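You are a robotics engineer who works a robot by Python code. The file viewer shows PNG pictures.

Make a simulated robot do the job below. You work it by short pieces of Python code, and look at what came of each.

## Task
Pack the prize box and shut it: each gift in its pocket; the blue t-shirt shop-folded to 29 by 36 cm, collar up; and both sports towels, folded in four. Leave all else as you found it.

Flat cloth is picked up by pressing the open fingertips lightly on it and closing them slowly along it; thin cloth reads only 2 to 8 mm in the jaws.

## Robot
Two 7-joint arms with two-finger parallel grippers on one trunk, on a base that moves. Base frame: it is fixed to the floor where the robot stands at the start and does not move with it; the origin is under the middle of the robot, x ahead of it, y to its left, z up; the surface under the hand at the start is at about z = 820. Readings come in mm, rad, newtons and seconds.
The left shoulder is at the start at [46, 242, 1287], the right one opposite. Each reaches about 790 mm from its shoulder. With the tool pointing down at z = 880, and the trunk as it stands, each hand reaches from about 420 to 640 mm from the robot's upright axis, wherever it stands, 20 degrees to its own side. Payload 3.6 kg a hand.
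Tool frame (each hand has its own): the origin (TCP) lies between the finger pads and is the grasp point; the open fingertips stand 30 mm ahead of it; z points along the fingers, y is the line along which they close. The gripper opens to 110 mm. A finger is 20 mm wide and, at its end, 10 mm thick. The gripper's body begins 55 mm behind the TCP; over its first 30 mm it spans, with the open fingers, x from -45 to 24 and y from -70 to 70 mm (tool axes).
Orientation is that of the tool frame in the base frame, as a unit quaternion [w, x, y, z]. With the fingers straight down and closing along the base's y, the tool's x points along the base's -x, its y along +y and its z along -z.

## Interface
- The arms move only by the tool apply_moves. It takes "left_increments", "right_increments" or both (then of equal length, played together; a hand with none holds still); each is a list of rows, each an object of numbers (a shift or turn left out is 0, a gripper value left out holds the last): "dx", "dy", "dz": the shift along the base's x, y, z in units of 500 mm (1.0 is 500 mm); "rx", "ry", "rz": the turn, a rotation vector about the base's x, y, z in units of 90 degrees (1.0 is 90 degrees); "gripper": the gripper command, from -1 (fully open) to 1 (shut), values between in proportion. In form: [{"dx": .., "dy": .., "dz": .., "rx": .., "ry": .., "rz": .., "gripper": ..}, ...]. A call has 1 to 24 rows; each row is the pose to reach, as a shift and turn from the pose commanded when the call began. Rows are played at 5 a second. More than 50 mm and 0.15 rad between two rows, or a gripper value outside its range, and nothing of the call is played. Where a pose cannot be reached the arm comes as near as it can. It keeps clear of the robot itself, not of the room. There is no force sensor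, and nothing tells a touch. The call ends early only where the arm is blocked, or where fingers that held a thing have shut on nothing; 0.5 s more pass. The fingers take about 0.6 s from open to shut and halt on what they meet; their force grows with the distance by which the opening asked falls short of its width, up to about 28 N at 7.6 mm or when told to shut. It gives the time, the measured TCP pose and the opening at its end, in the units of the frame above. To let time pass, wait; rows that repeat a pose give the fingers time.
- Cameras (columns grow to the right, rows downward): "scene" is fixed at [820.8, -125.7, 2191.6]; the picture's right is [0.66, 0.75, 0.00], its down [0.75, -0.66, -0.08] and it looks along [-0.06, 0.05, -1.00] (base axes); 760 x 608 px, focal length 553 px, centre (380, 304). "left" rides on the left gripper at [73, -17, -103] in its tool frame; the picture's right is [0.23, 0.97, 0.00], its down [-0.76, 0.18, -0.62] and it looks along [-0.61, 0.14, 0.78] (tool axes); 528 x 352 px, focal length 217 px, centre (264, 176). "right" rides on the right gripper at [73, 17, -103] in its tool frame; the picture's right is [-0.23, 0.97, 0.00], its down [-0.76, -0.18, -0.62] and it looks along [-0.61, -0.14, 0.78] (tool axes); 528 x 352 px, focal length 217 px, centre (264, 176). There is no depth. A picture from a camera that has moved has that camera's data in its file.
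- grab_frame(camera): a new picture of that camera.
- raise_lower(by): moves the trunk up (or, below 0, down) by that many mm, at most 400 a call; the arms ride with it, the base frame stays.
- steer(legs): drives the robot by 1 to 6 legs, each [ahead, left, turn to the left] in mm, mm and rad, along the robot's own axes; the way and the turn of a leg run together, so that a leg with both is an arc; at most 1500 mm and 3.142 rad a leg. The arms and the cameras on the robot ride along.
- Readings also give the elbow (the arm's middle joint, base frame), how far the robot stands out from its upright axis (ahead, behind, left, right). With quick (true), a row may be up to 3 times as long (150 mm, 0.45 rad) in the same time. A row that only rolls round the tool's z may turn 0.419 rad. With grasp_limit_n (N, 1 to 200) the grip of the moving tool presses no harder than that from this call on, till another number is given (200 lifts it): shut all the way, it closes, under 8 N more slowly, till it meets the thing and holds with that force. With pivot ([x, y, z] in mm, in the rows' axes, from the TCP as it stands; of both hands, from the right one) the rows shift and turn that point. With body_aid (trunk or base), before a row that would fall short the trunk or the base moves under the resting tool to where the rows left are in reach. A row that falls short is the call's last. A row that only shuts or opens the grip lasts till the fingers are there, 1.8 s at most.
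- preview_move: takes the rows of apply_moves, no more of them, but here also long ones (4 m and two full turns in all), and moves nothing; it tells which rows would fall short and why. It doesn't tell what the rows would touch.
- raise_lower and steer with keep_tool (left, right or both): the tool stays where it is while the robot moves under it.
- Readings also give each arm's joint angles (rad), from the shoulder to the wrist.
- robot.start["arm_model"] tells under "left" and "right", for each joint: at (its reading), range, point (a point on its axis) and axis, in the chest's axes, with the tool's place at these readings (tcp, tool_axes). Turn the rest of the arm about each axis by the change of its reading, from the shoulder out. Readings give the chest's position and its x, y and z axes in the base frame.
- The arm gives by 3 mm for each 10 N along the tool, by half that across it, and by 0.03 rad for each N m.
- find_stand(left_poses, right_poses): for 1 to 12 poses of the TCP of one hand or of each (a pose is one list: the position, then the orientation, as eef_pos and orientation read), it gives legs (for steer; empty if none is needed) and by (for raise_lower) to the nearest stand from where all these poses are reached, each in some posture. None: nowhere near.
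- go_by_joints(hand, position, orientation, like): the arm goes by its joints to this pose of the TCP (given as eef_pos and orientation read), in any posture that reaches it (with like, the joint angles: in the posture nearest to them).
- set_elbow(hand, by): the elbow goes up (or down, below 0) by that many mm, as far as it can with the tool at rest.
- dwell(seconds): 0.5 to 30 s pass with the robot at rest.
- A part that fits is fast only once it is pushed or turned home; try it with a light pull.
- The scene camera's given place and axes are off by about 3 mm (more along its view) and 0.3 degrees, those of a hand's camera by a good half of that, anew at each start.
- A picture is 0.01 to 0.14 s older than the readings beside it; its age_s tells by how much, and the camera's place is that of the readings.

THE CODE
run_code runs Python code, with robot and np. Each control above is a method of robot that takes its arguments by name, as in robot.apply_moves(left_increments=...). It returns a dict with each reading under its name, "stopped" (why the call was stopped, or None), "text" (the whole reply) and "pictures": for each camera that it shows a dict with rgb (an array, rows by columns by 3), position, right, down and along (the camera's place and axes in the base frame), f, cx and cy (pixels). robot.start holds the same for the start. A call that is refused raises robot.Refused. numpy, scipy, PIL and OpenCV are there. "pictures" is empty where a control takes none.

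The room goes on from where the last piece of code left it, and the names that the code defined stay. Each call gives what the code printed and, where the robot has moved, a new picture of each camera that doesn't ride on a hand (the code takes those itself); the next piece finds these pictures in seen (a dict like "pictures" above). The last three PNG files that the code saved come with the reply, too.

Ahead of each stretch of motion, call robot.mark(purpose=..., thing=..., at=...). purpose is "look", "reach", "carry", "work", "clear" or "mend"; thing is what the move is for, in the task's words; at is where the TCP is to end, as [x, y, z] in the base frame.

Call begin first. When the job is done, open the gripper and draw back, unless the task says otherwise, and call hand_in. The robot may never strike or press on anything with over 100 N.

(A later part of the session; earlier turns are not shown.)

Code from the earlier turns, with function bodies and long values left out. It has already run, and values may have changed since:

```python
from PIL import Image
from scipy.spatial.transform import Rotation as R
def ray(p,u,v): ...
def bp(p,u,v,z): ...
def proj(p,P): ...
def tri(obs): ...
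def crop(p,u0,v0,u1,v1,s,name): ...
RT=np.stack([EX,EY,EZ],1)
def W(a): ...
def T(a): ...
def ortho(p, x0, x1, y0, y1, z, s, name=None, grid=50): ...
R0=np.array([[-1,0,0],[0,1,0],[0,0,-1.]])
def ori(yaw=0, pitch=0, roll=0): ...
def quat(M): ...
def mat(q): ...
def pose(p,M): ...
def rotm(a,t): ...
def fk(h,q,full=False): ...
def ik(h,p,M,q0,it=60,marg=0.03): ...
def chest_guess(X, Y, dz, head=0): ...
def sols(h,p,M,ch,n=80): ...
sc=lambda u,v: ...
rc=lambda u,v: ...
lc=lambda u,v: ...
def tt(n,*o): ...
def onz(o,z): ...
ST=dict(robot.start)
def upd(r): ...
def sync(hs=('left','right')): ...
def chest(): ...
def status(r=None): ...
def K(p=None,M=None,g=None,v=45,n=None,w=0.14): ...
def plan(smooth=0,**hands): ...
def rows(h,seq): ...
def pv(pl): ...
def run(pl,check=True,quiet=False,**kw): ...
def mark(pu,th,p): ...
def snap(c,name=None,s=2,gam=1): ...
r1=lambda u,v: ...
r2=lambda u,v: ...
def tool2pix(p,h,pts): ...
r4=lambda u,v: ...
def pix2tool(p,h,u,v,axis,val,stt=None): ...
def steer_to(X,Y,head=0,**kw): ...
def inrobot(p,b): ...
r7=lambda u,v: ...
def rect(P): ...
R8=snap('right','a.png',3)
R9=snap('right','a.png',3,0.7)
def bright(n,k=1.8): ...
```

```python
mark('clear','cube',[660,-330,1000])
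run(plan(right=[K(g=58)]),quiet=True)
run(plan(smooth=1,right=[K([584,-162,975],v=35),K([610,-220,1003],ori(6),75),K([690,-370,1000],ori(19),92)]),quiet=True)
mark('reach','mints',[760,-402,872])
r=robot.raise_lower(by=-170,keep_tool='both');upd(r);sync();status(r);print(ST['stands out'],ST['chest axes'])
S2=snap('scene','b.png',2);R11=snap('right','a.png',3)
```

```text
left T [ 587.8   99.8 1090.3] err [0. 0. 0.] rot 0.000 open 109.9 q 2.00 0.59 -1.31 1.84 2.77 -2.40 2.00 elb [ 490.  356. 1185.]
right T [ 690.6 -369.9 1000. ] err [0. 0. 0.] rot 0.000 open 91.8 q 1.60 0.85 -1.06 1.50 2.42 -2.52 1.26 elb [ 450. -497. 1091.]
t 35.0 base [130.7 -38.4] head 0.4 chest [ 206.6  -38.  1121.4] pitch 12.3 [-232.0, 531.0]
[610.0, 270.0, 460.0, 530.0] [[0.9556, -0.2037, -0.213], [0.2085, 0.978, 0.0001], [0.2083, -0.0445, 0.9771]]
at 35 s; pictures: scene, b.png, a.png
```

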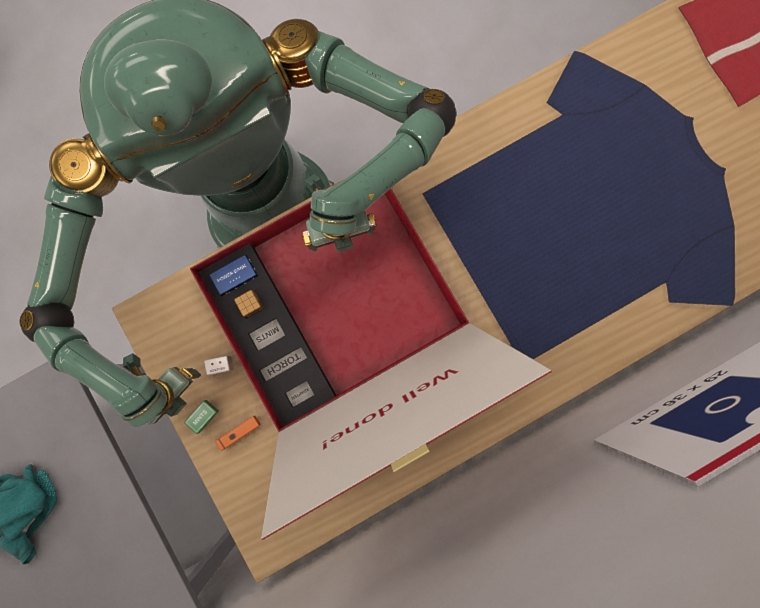

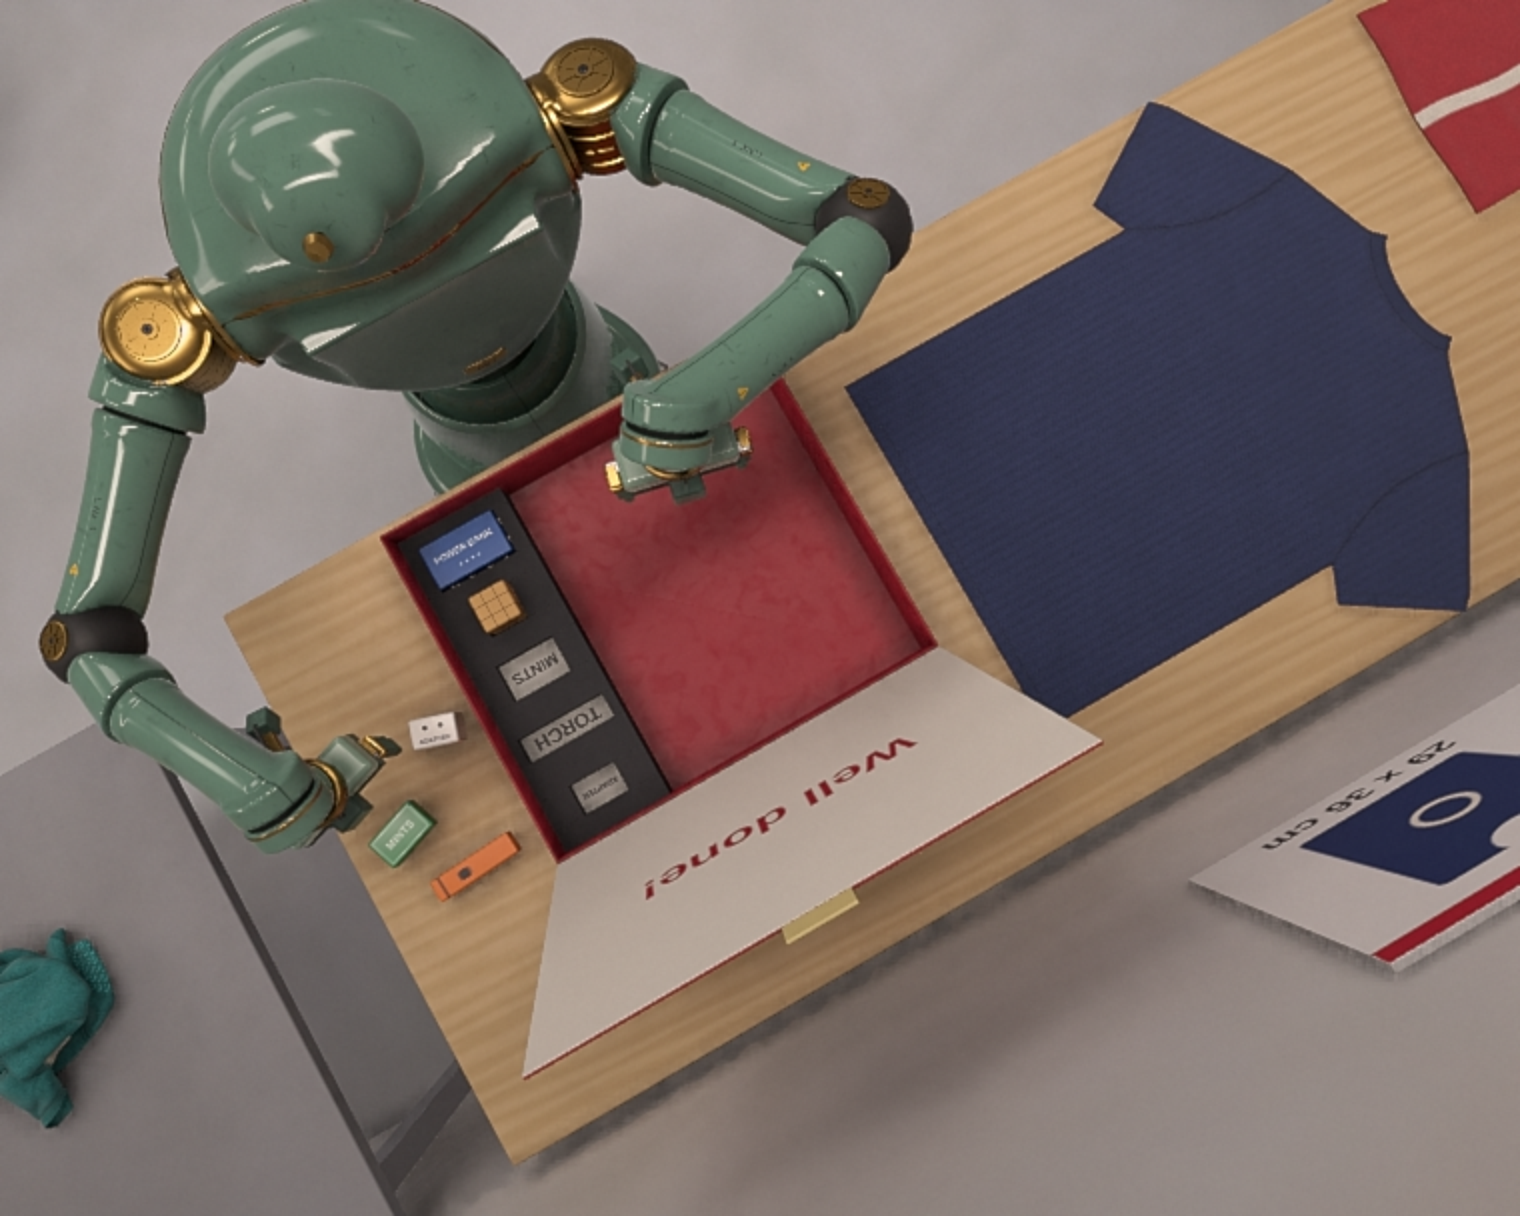

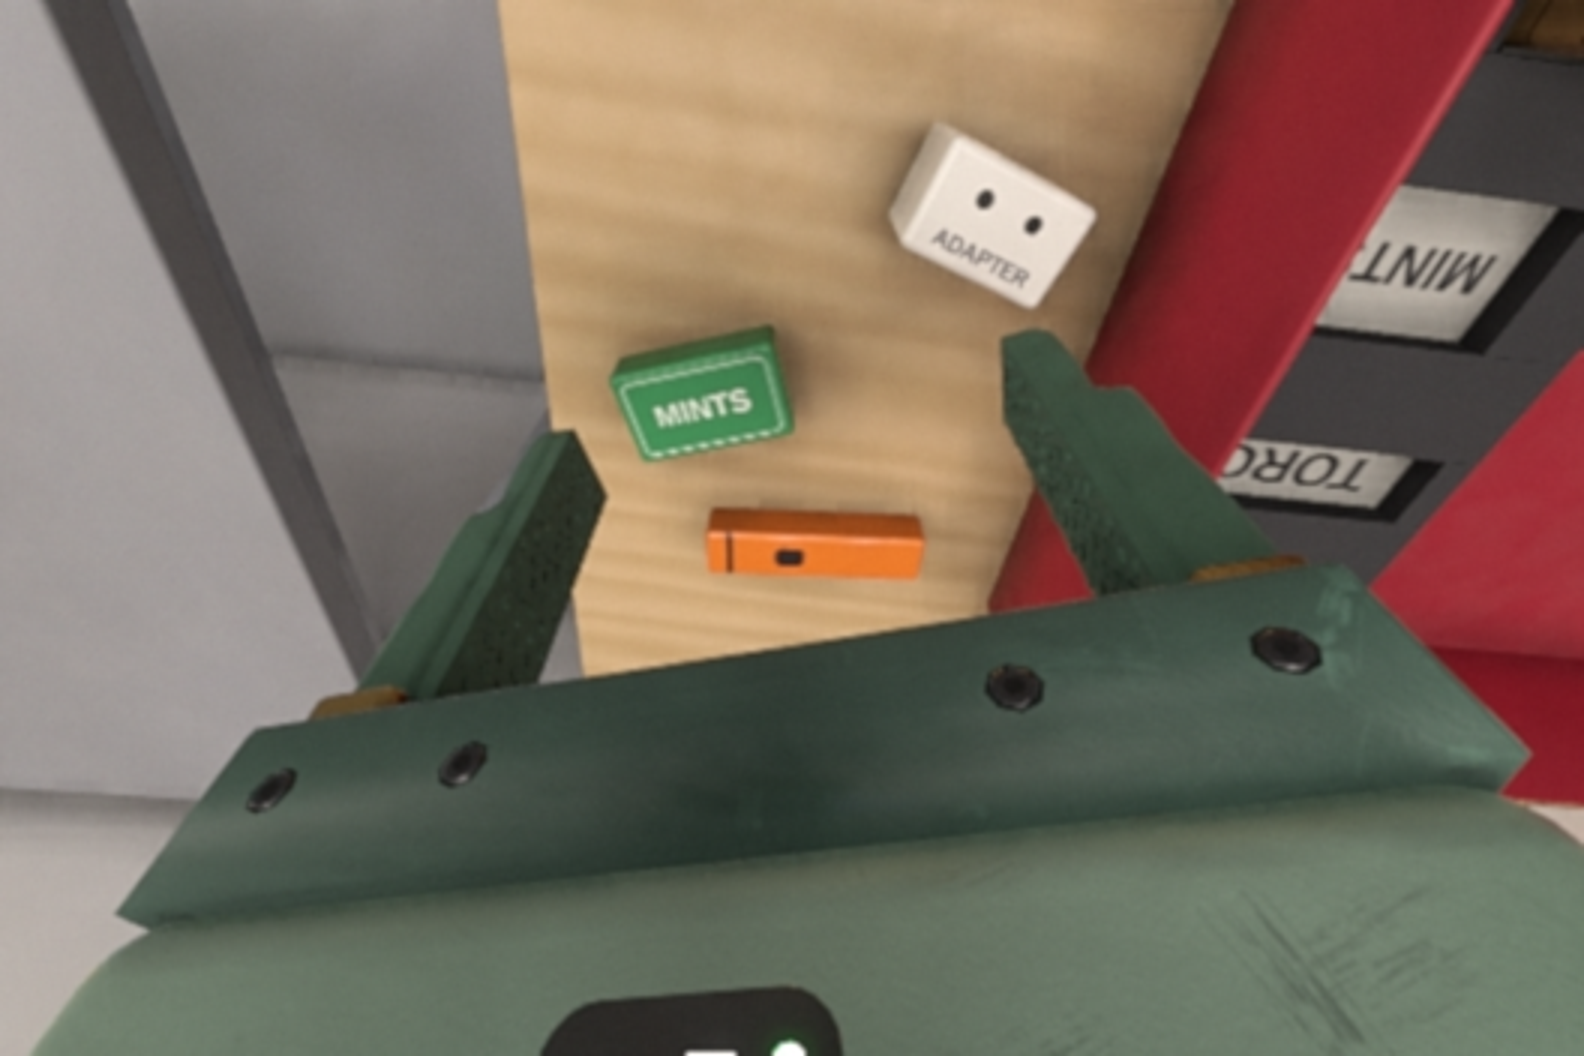

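```python
r11=lambda u,v:(R11,u/3,v/3)
for z in (850,854): print('mints',z,rect([onz(r11(*a),z) for a in [(609,379),(644,463),(795,433),(774,343)]]))
for z in (864,868): print('adapter',z,rect([onz(r11(*a),z) for a in [(957,135),(898,243),(1035,311),(1099,213)]]))
for z in (848,852): print('torch',z,rect([onz(r11(*a),z) for a in [(705,531),(710,573),(919,579),(925,538)]]))
r=steer_to(200,-40)
run(plan(smooth=1,right=[K([758,-398,950],ori(19),92),K([760,-402,905],ori(19),92,v=30)]))
R12=snap('right','a.png',3)
ortho(R12,710,810,-460,-350,852,8,'b.png',10)
```

```text
mints 850 c [ 754.1 -401.2] a 42.6 @17.5 b 71.2 @108.5
mints 854 c [ 752.  -400.9] a 42.0 @17.5 b 70.1 @108.5
adapter 864 c [ 668.3 -300.7] a 36.1 @-18.2 b 57.5 @71.7
adapter 868 c [ 667.5 -302. ] a 35.5 @-18.2 b 56.6 @71.7
torch 848 c [ 835.7 -343. ] a 28.4 @6.4 b 111.3 @93.4
torch 852 c [ 832.3 -343.5] a 27.9 @6.4 b 109.5 @93.4
left T [ 659.6   93.8 1090.5] err [0. 0. 0.] rot 0.000 open 109.9 q 2.00 0.59 -1.31 1.84 2.77 -2.40 2.00 elb [ 565.  351. 1185.]
right T [ 757.9 -376.5  999.9] err [0. 0. 0.] rot 0.000 open 91.8 q 1.60 0.85 -1.06 1.50 2.42 -2.52 1.26 elb [ 517. -502. 1091.]
t 36.7 base [199.4 -36. ] head -0.4 chest [ 276.9  -40.4 1121.5] pitch 12.3 [-235.0, 528.0]
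left T [ 659.9   93.7 1090.2] err [ 0.3 -0.1 -0.3] rot 0.000 open 109.9 q 2.00 0.59 -1.31 1.84 2.77 -2.40 2.00 elb [ 565.  351. 1184.]
right T [ 760.8 -402.3  904.6] err [ 0.8 -0.3 -0.4] rot 0.004 open 91.8 q 1.34 0.88 -0.96 1.49 2.08 -2.25 0.96 elb [ 497. -509. 1040.]
t 38.0 base [199.3 -35.9] head -0.4 chest [ 277.1  -40.6 1121.8] pitch 12.3 [-235.0, 528.0]
at 38 s; pictures: scene, a.png, b.png
```

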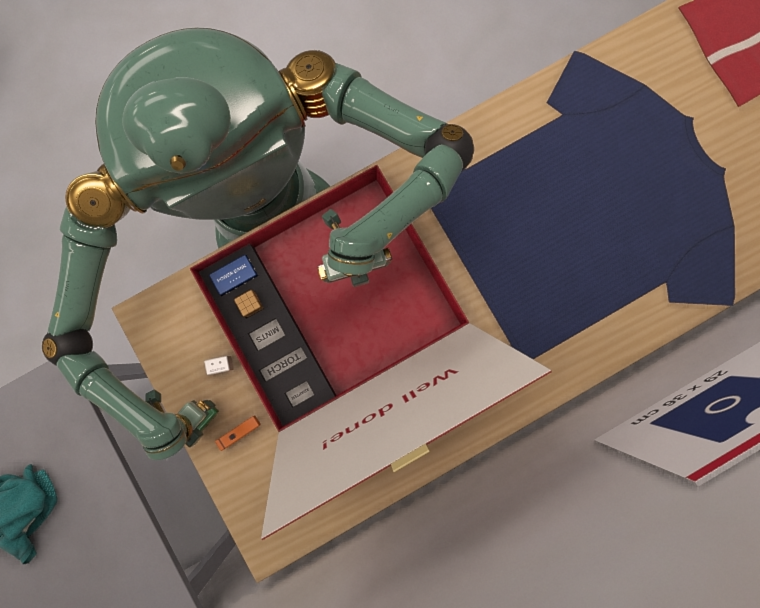

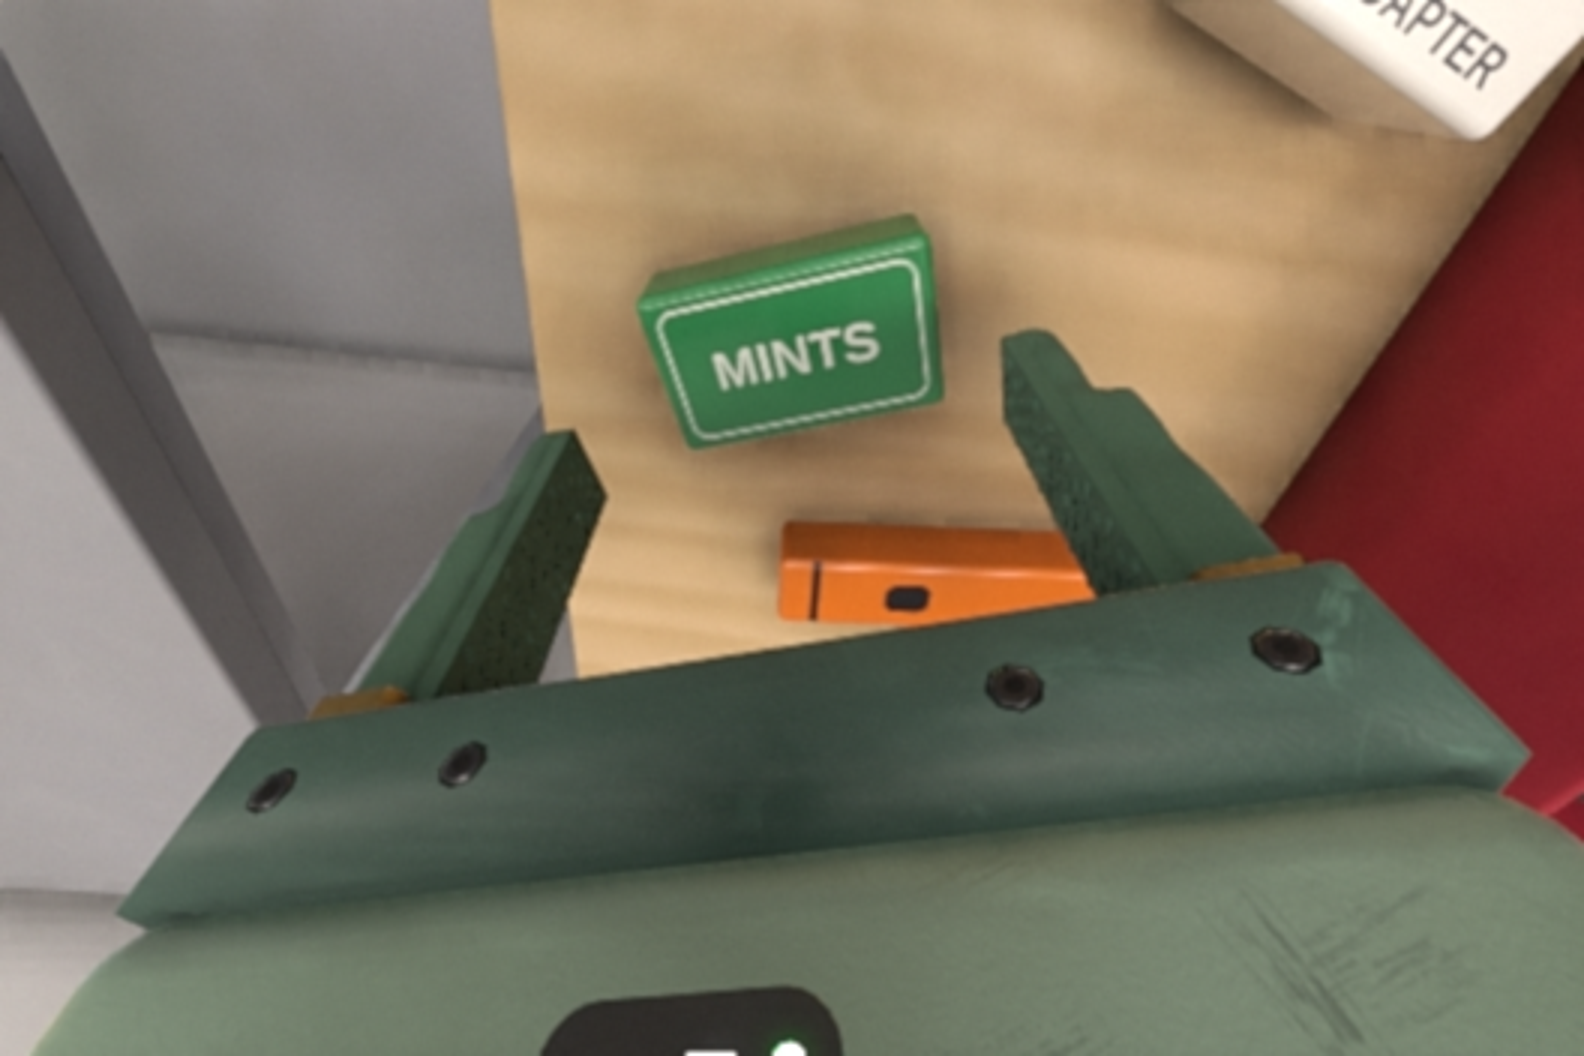

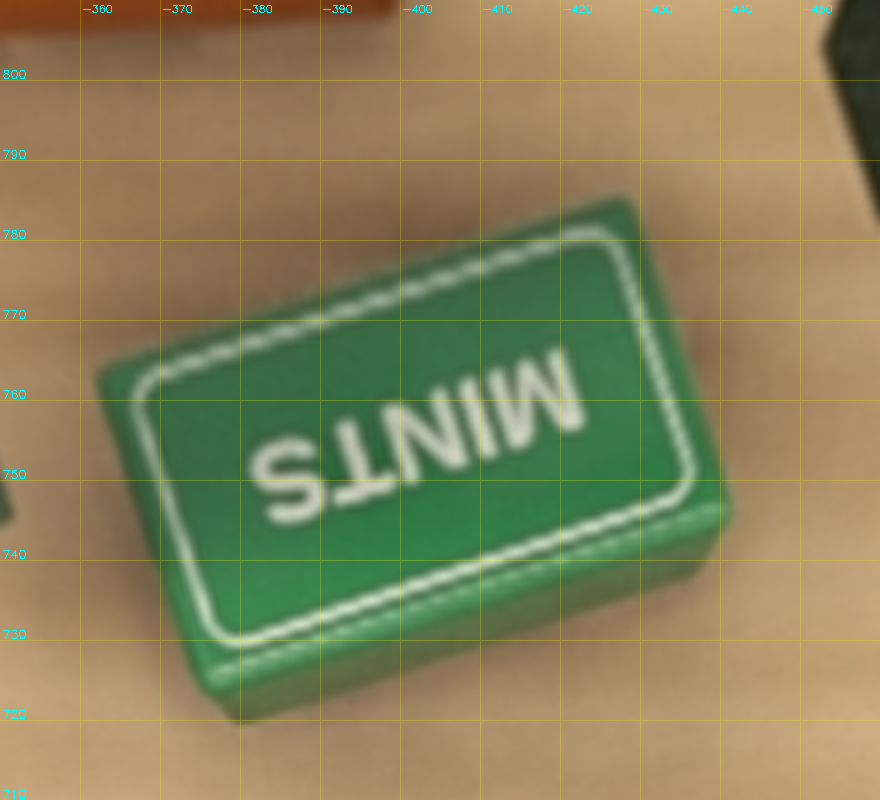

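```python
run(plan(right=[K([755,-400.7,868],ori(18.3),86,v=20)]),quiet=True)
run(plan(right=[K(g=0)]))
assert 66<ST['right_opening']<75
mark('carry','mints',[662,-161,915])
run(plan(smooth=1,right=[K([752,-398,940],ori(17),v=40),K([735,-355,992],ori(13)),K([672,-192,994],ori(2)),K([662,-161,968],ori(-0.5)),K([662,-161,940],v=20)]))
R13=snap('right','a.png',3,0.7)
ortho(R13,600,740,-230,-100,883,7,'b.png',10);bright('b.png',1.5)
ortho(R13,600,740,-230,-100,924,7,'c.png',10)
```

```text
left T [ 659.9   93.7 1090.1] err [ 0.3 -0.1 -0.4] rot 0.000 open 109.9 q 2.00 0.59 -1.31 1.84 2.77 -2.40 2.00 elb [ 565.  351. 1184.]
right T [ 755.5 -400.5  867.7] err [ 0.5  0.2 -0.3] rot 0.005 open 71.0 q 1.25 0.88 -0.95 1.50 1.97 -2.16 0.91 elb [ 489. -508. 1022.]
t 39.9 base [199.3 -35.9] head -0.4 chest [ 277.1  -40.6 1121.8] pitch 12.3 [-235.0, 528.0]
left T [ 659.9   93.9 1090.1] err [ 0.3  0.1 -0.4] rot 0.000 open 109.9 q 2.00 0.59 -1.31 1.84 2.77 -2.40 2.00 elb [ 565.  351. 1184.]
right T [ 662.4 -161.1  940. ] err [ 0.4 -0.1  0. ] rot 0.002 open 71.0 q 1.65 0.58 -1.37 1.94 2.25 -2.14 2.09 elb [ 568. -432. 1088.]
t 42.7 base [199.3 -35.9] head -0.4 chest [ 277.1  -40.5 1122.3] pitch 12.2 [-235.0, 528.0]
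at 43 s; pictures: scene, a.png, b.png, c.png
```

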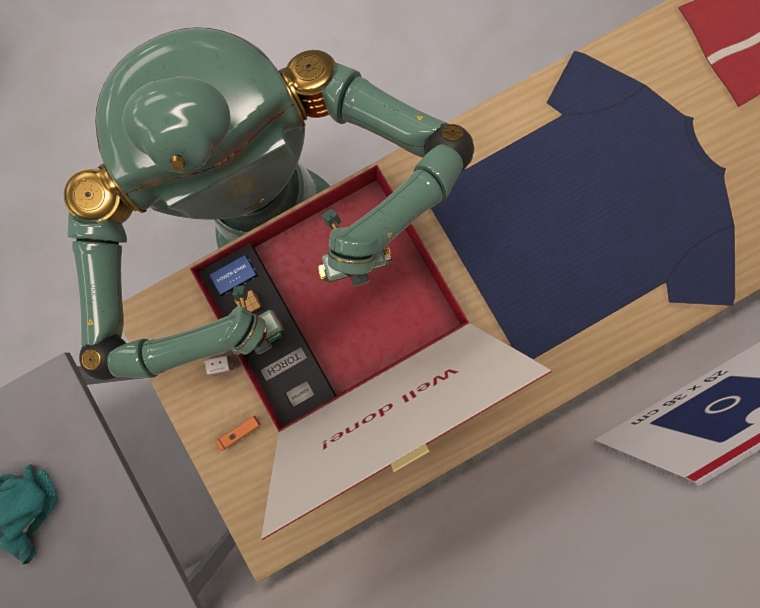

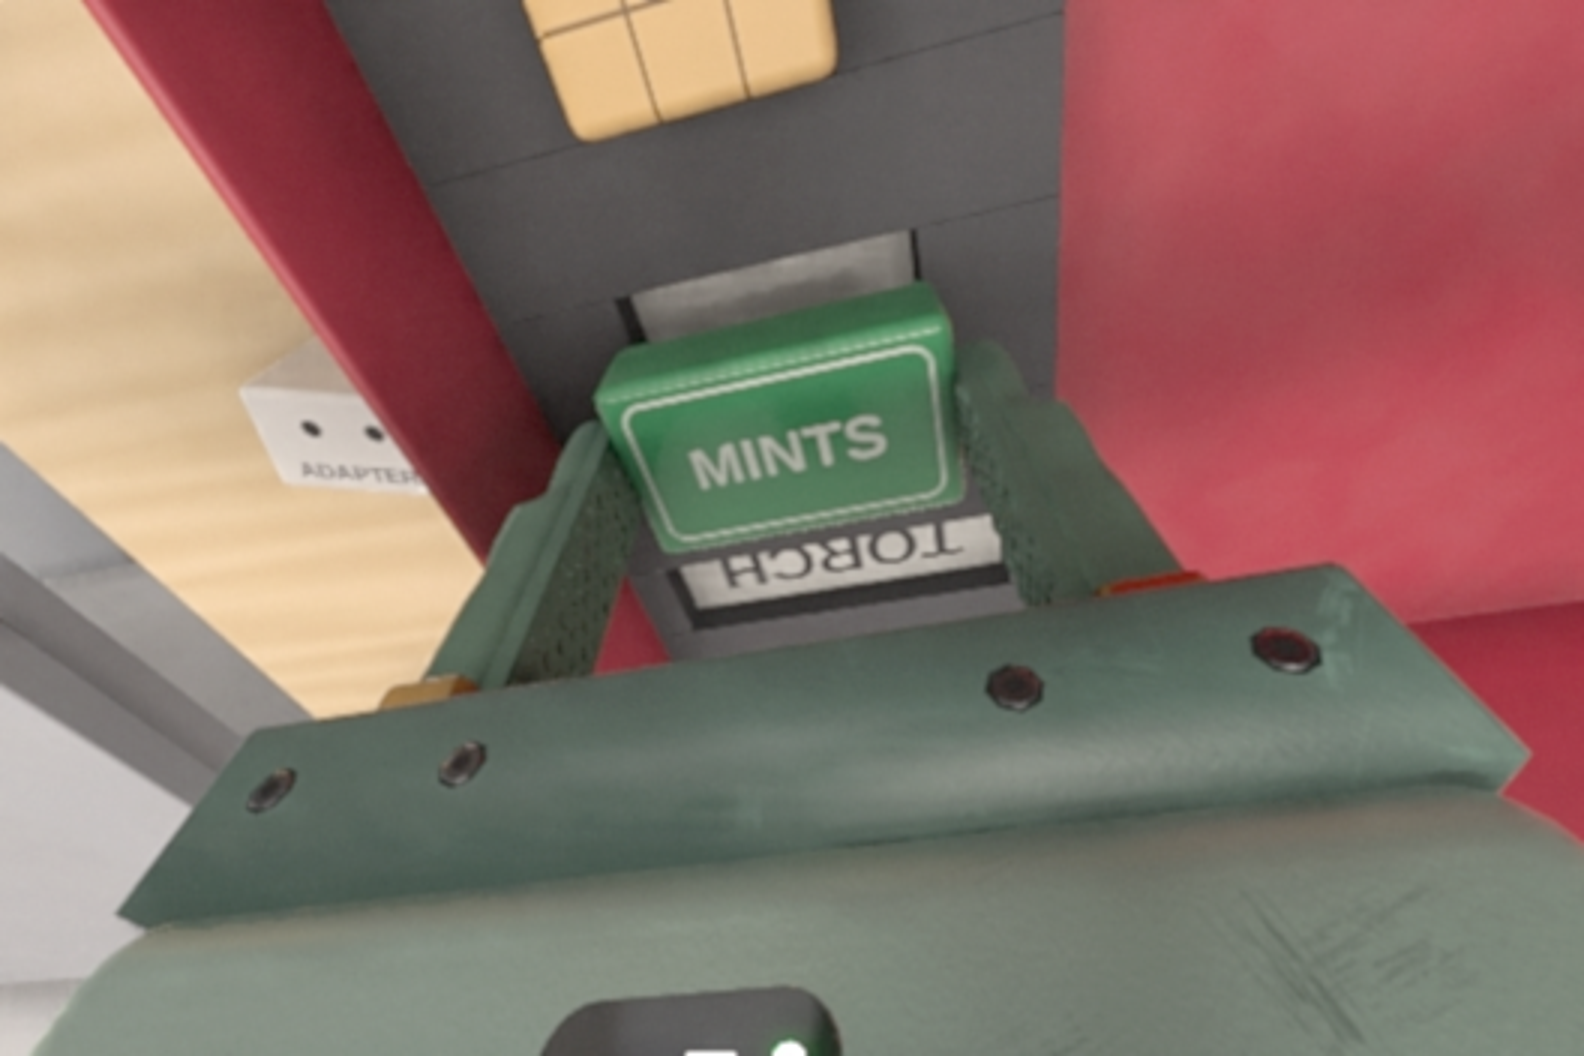

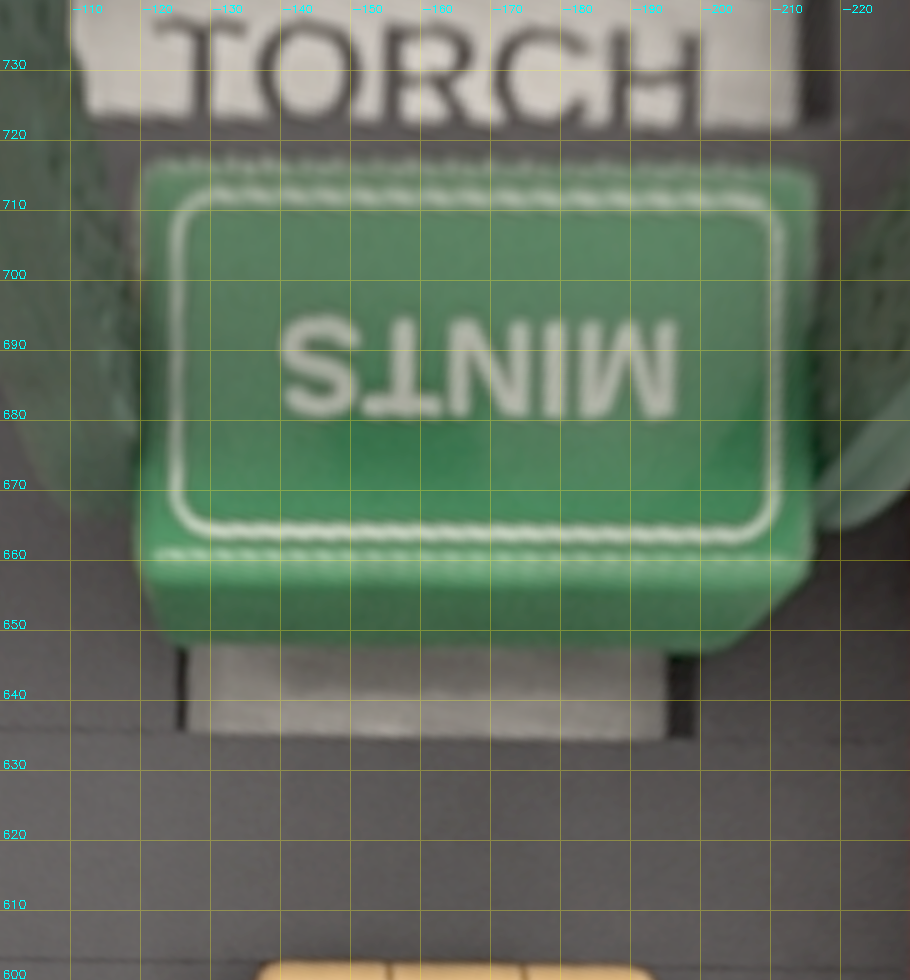

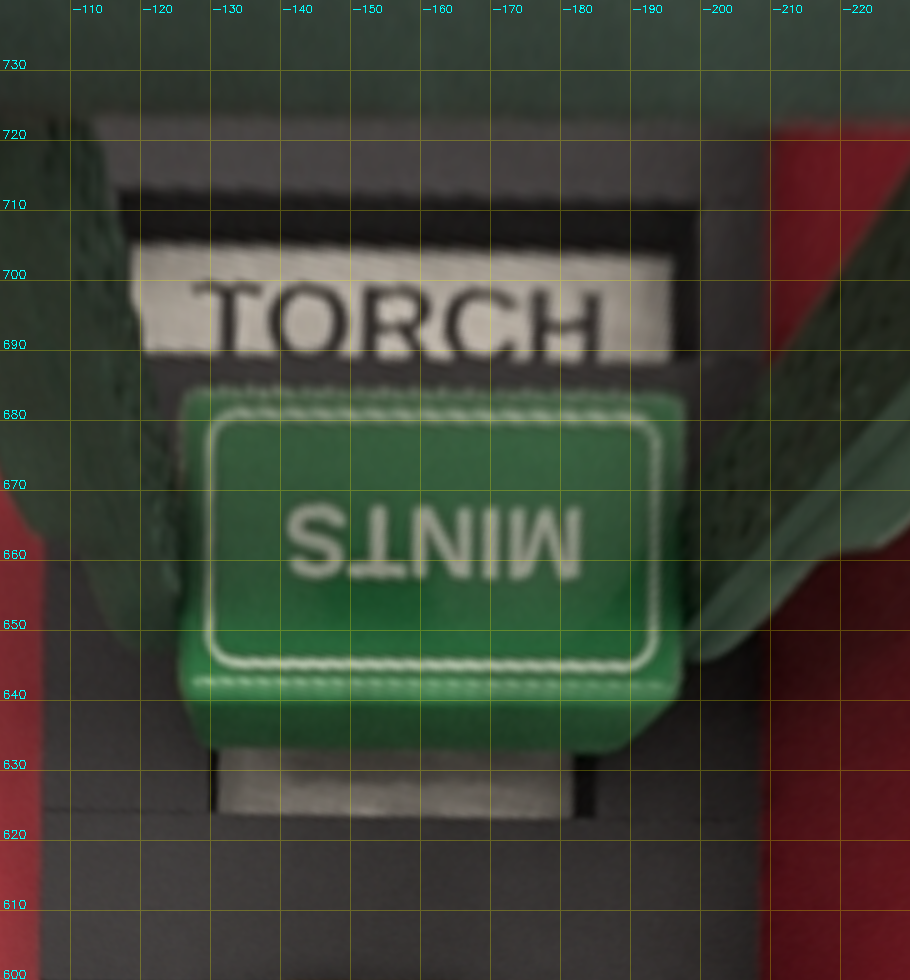

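```python
run(plan(right=[K([659.2,-161.6,929],ori(-0.8),v=12),K([659.2,-161.6,913],v=8)]))
R14=snap('right','a.png',3,0.7)
```

```text
left T [ 660.    93.7 1090. ] err [ 0.4 -0.1 -0.5] rot 0.000 open 109.9 q 2.00 0.59 -1.31 1.84 2.77 -2.40 2.00 elb [ 565.  351. 1184.]
right T [ 660.1 -161.9  912.4] err [ 0.9 -0.3 -0.6] rot 0.003 open 71.0 q 1.57 0.58 -1.36 1.95 2.17 -2.13 2.09 elb [ 564. -432. 1065.]
t 43.7 base [199.3 -35.9] head -0.4 chest [ 277.4  -40.6 1121.8] pitch 12.3 [-235.0, 528.0]
at 44 s; pictures: scene, a.png
```

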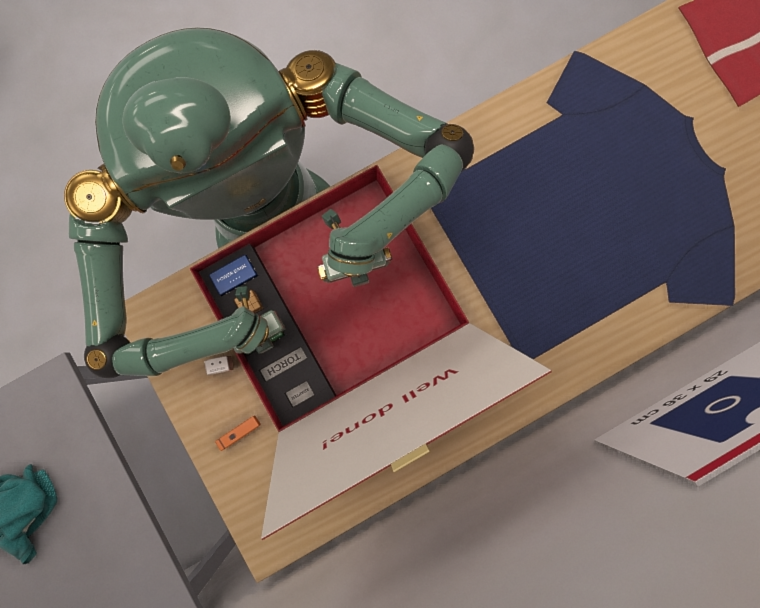

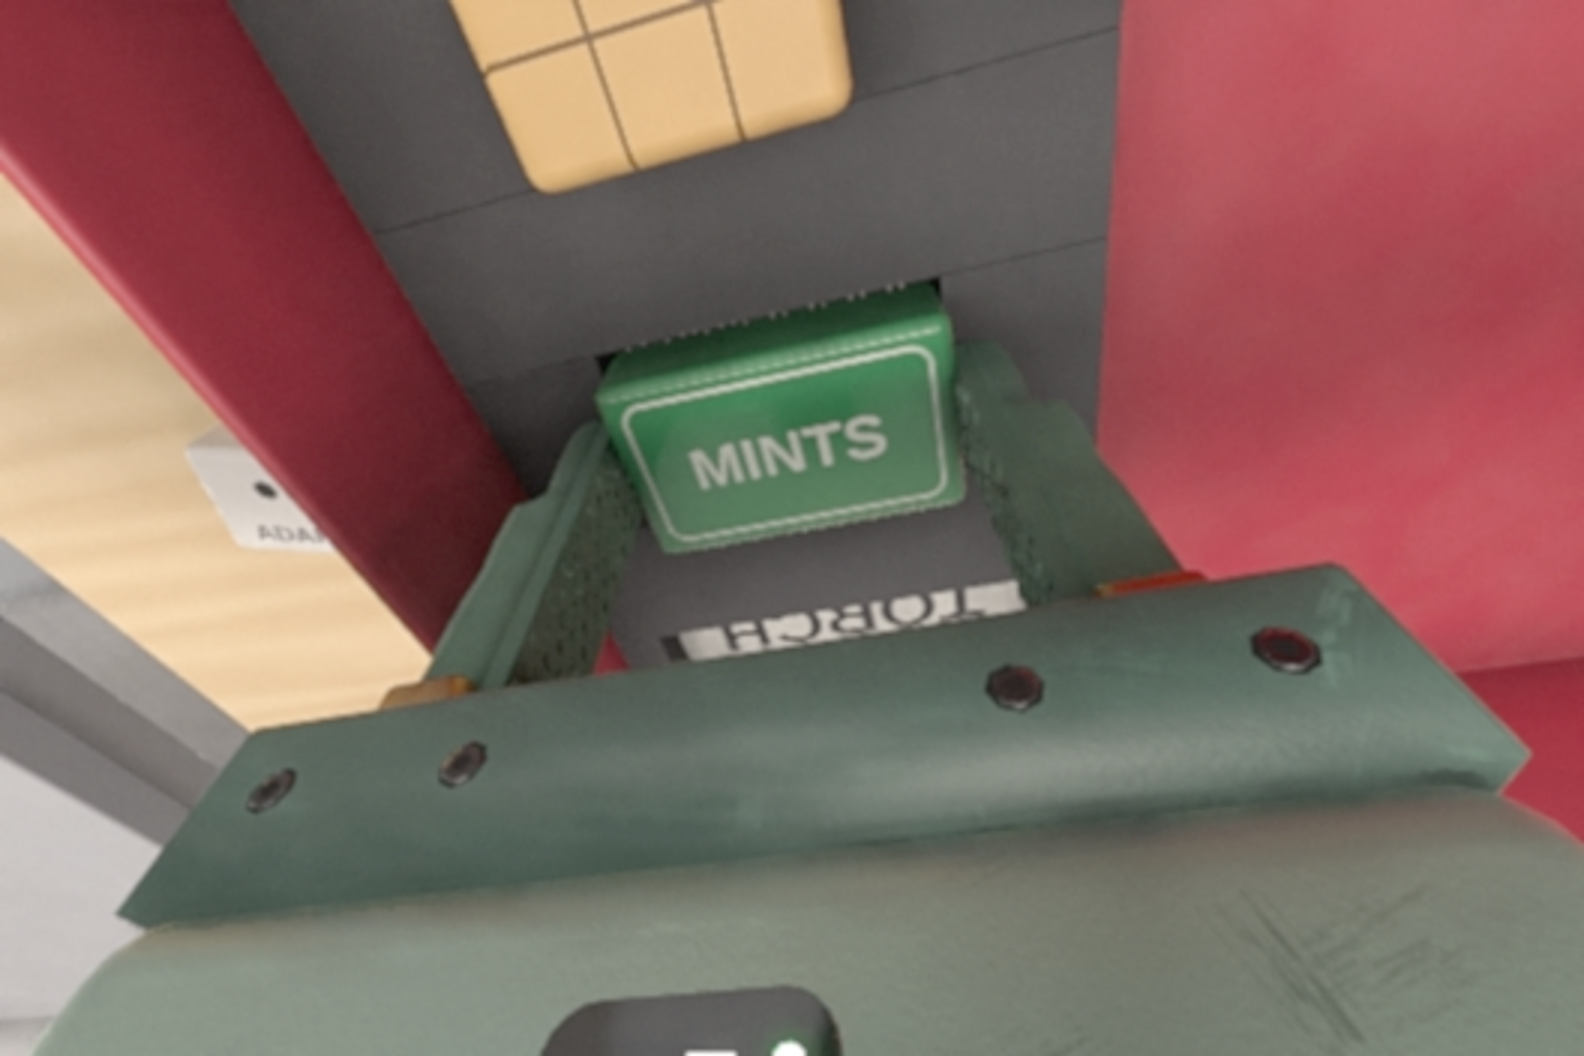

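```python
def ori2(yaw=0,pitch=0,roll=0):
    return RT@R.from_euler('z',yaw,degrees=True).as_matrix()@R.from_euler('y',-pitch,degrees=True).as_matrix()@R.from_euler('x',roll,degrees=True).as_matrix()@R0
mark('clear','mints',[660,-165,970])
run(plan(right=[K(g=80)]),quiet=True)
mark('reach','adapter',[663,-300,882])
run(plan(smooth=1,right=[K([660,-162,965],v=35),K([660,-205,988],ori2(-6,4)),K([660,-280,985],ori2(-15,10)),K([662,-300,955],ori2(-18,12),76),K([662,-300,920],v=25)]))
R15=snap('right','a.png',3)
ortho(R15,620,720,-360,-240,868,8,'b.png',10)
```

```text
left T [ 659.9   93.7 1090.1] err [ 0.3 -0.1 -0.4] rot 0.000 open 109.9 q 2.00 0.59 -1.31 1.84 2.77 -2.40 2.00 elb [ 565.  351. 1184.]
right T [ 662.2 -300.1  919.6] err [ 0.2 -0.1 -0.4] rot 0.003 open 76.1 q 1.52 1.02 -1.30 2.18 1.96 -2.04 2.11 elb [ 476. -534. 1075.]
t 46.5 base [199.3 -35.9] head -0.4 chest [ 277.5  -40.6 1120.7] pitch 12.3 [-235.0, 528.0]
at 47 s; pictures: scene, a.png, b.png
```

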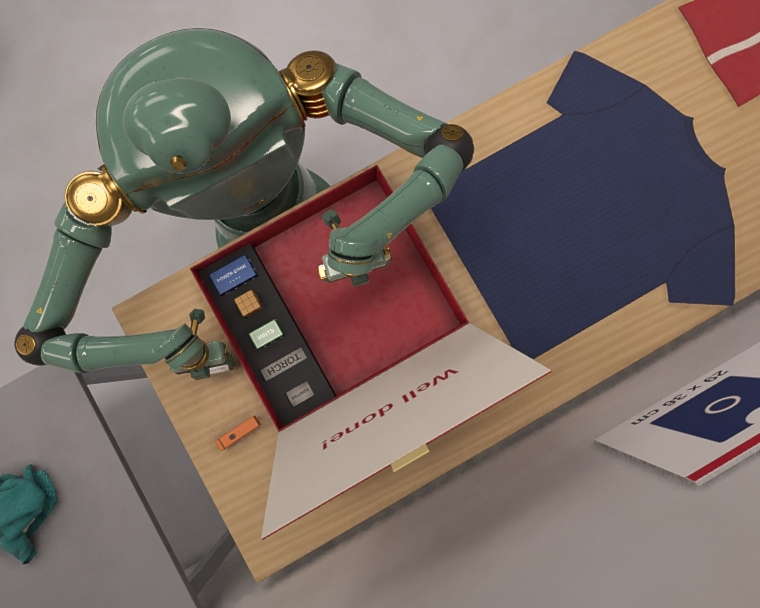

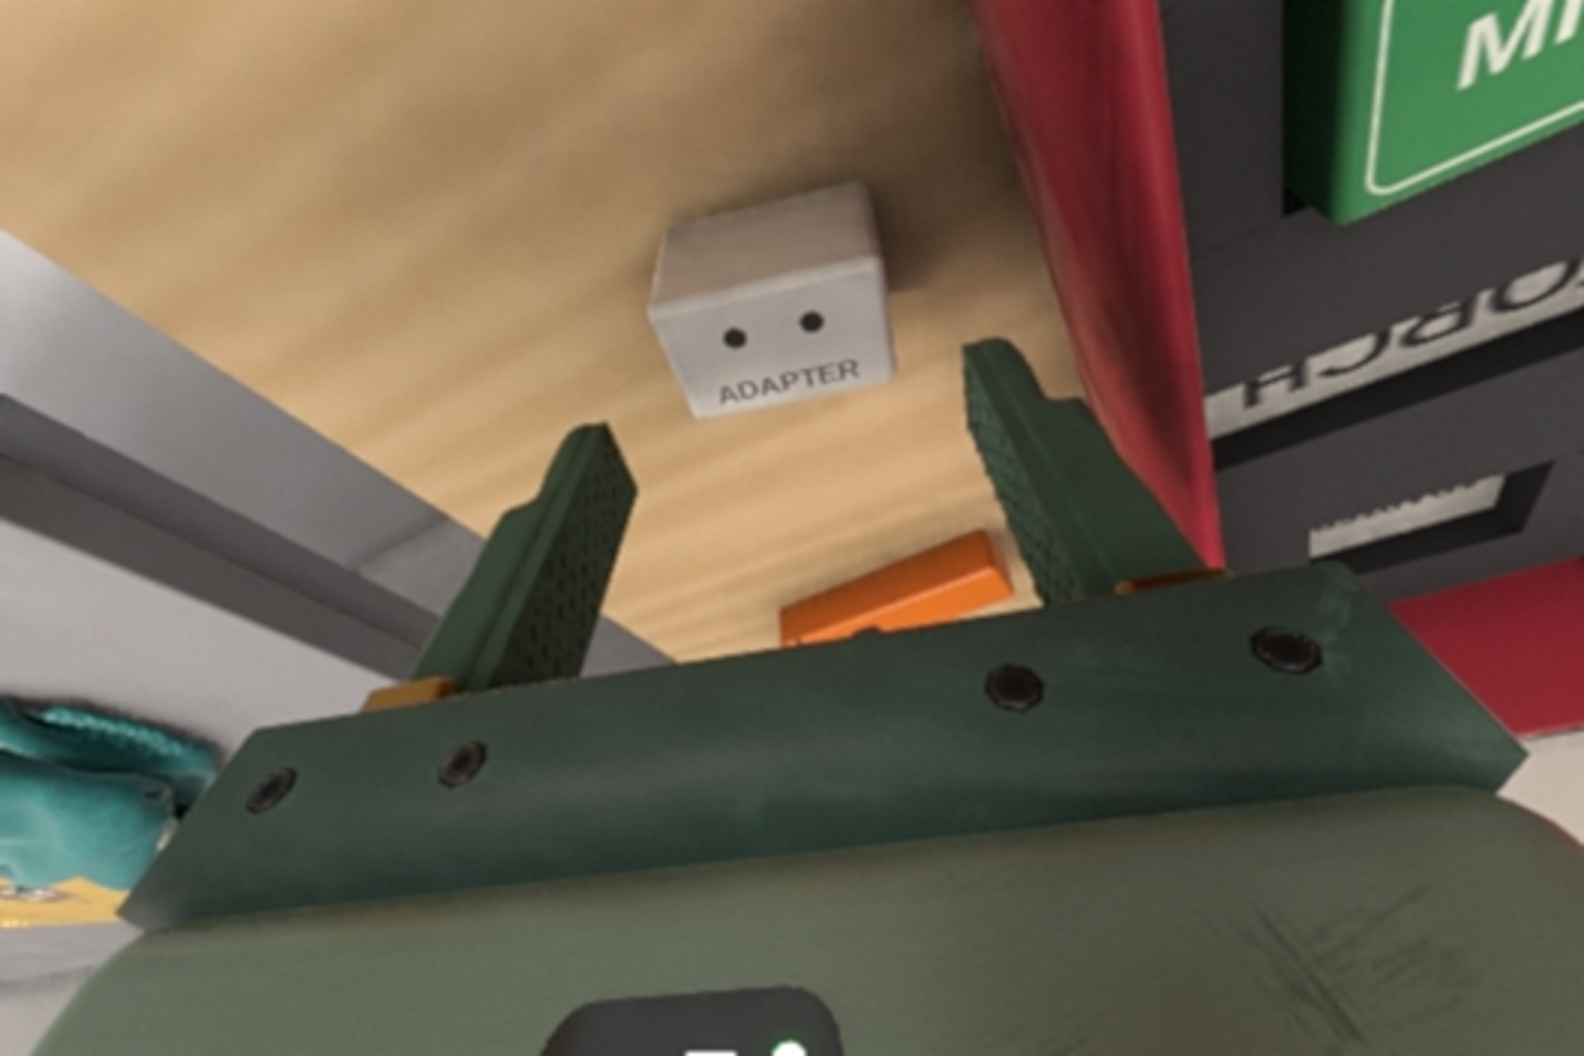

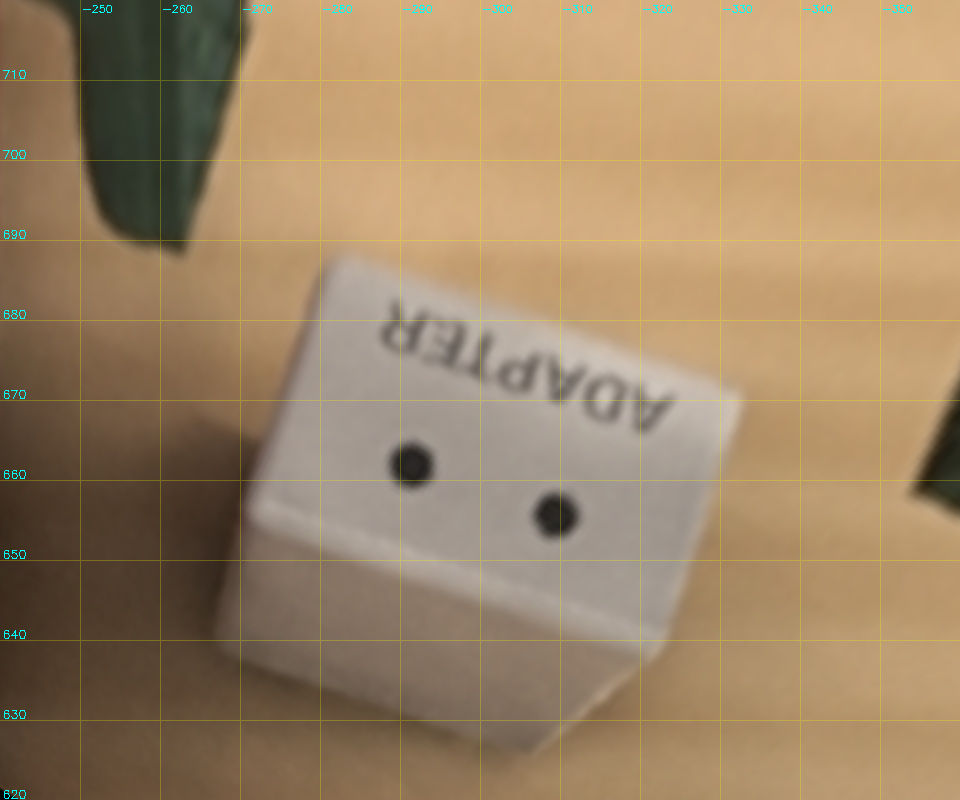

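```python
run(plan(right=[K([661,-300,881],ori2(-18.4,12),70,v=20)]),quiet=True)
run(plan(right=[K(g=0)]))
assert 50<ST['right_opening']<60
mark('carry','adapter',[816,-162,926])
run(plan(smooth=1,right=[K([663,-302,965],ori2(-17,12),v=42),K([690,-285,1003],ori2(-14,12)),K([795,-180,1003],ori2(-2,12)),K([815,-162,980],ori2(-0.6,12)),K([815,-162,952],v=20)]))
R16=snap('right','a.png',3,0.7)
ortho(R16,760,890,-230,-100,880,7,'b.png',10);bright('b.png',1.5)
ortho(R16,760,890,-230,-100,937,7,'c.png',10)
```

```text
left T [ 659.9   93.7 1090.1] err [ 0.3 -0.1 -0.4] rot 0.000 open 109.9 q 2.00 0.59 -1.31 1.84 2.77 -2.40 2.00 elb [ 565.  351. 1184.]
right T [ 661.  -300.6  881. ] err [-0.  -0.6  0. ] rot 0.002 open 55.1 q 1.42 1.02 -1.31 2.17 1.81 -1.96 2.07 elb [ 471. -533. 1056.]
t 48.3 base [199.3 -35.9] head -0.4 chest [ 277.4  -40.5 1120.7] pitch 12.3 [-235.0, 528.0]
left T [ 660.    93.8 1090.1] err [ 0.4 -0.  -0.4] rot 0.000 open 109.9 q 2.00 0.59 -1.31 1.84 2.77 -2.40 2.00 elb [ 565.  351. 1184.]
right T [ 815.2 -161.4  952.3] err [0.2 0.6 0.3] rot 0.003 open 55.1 q 1.59 0.37 -1.19 1.41 1.89 -2.12 1.67 elb [ 590. -373. 1070.]
t 51.2 base [199.3 -35.9] head -0.4 chest [ 277.3  -40.5 1121.6] pitch 12.3 [-235.0, 528.0]
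at 51 s; pictures: scene, a.png, b.png, c.png
```

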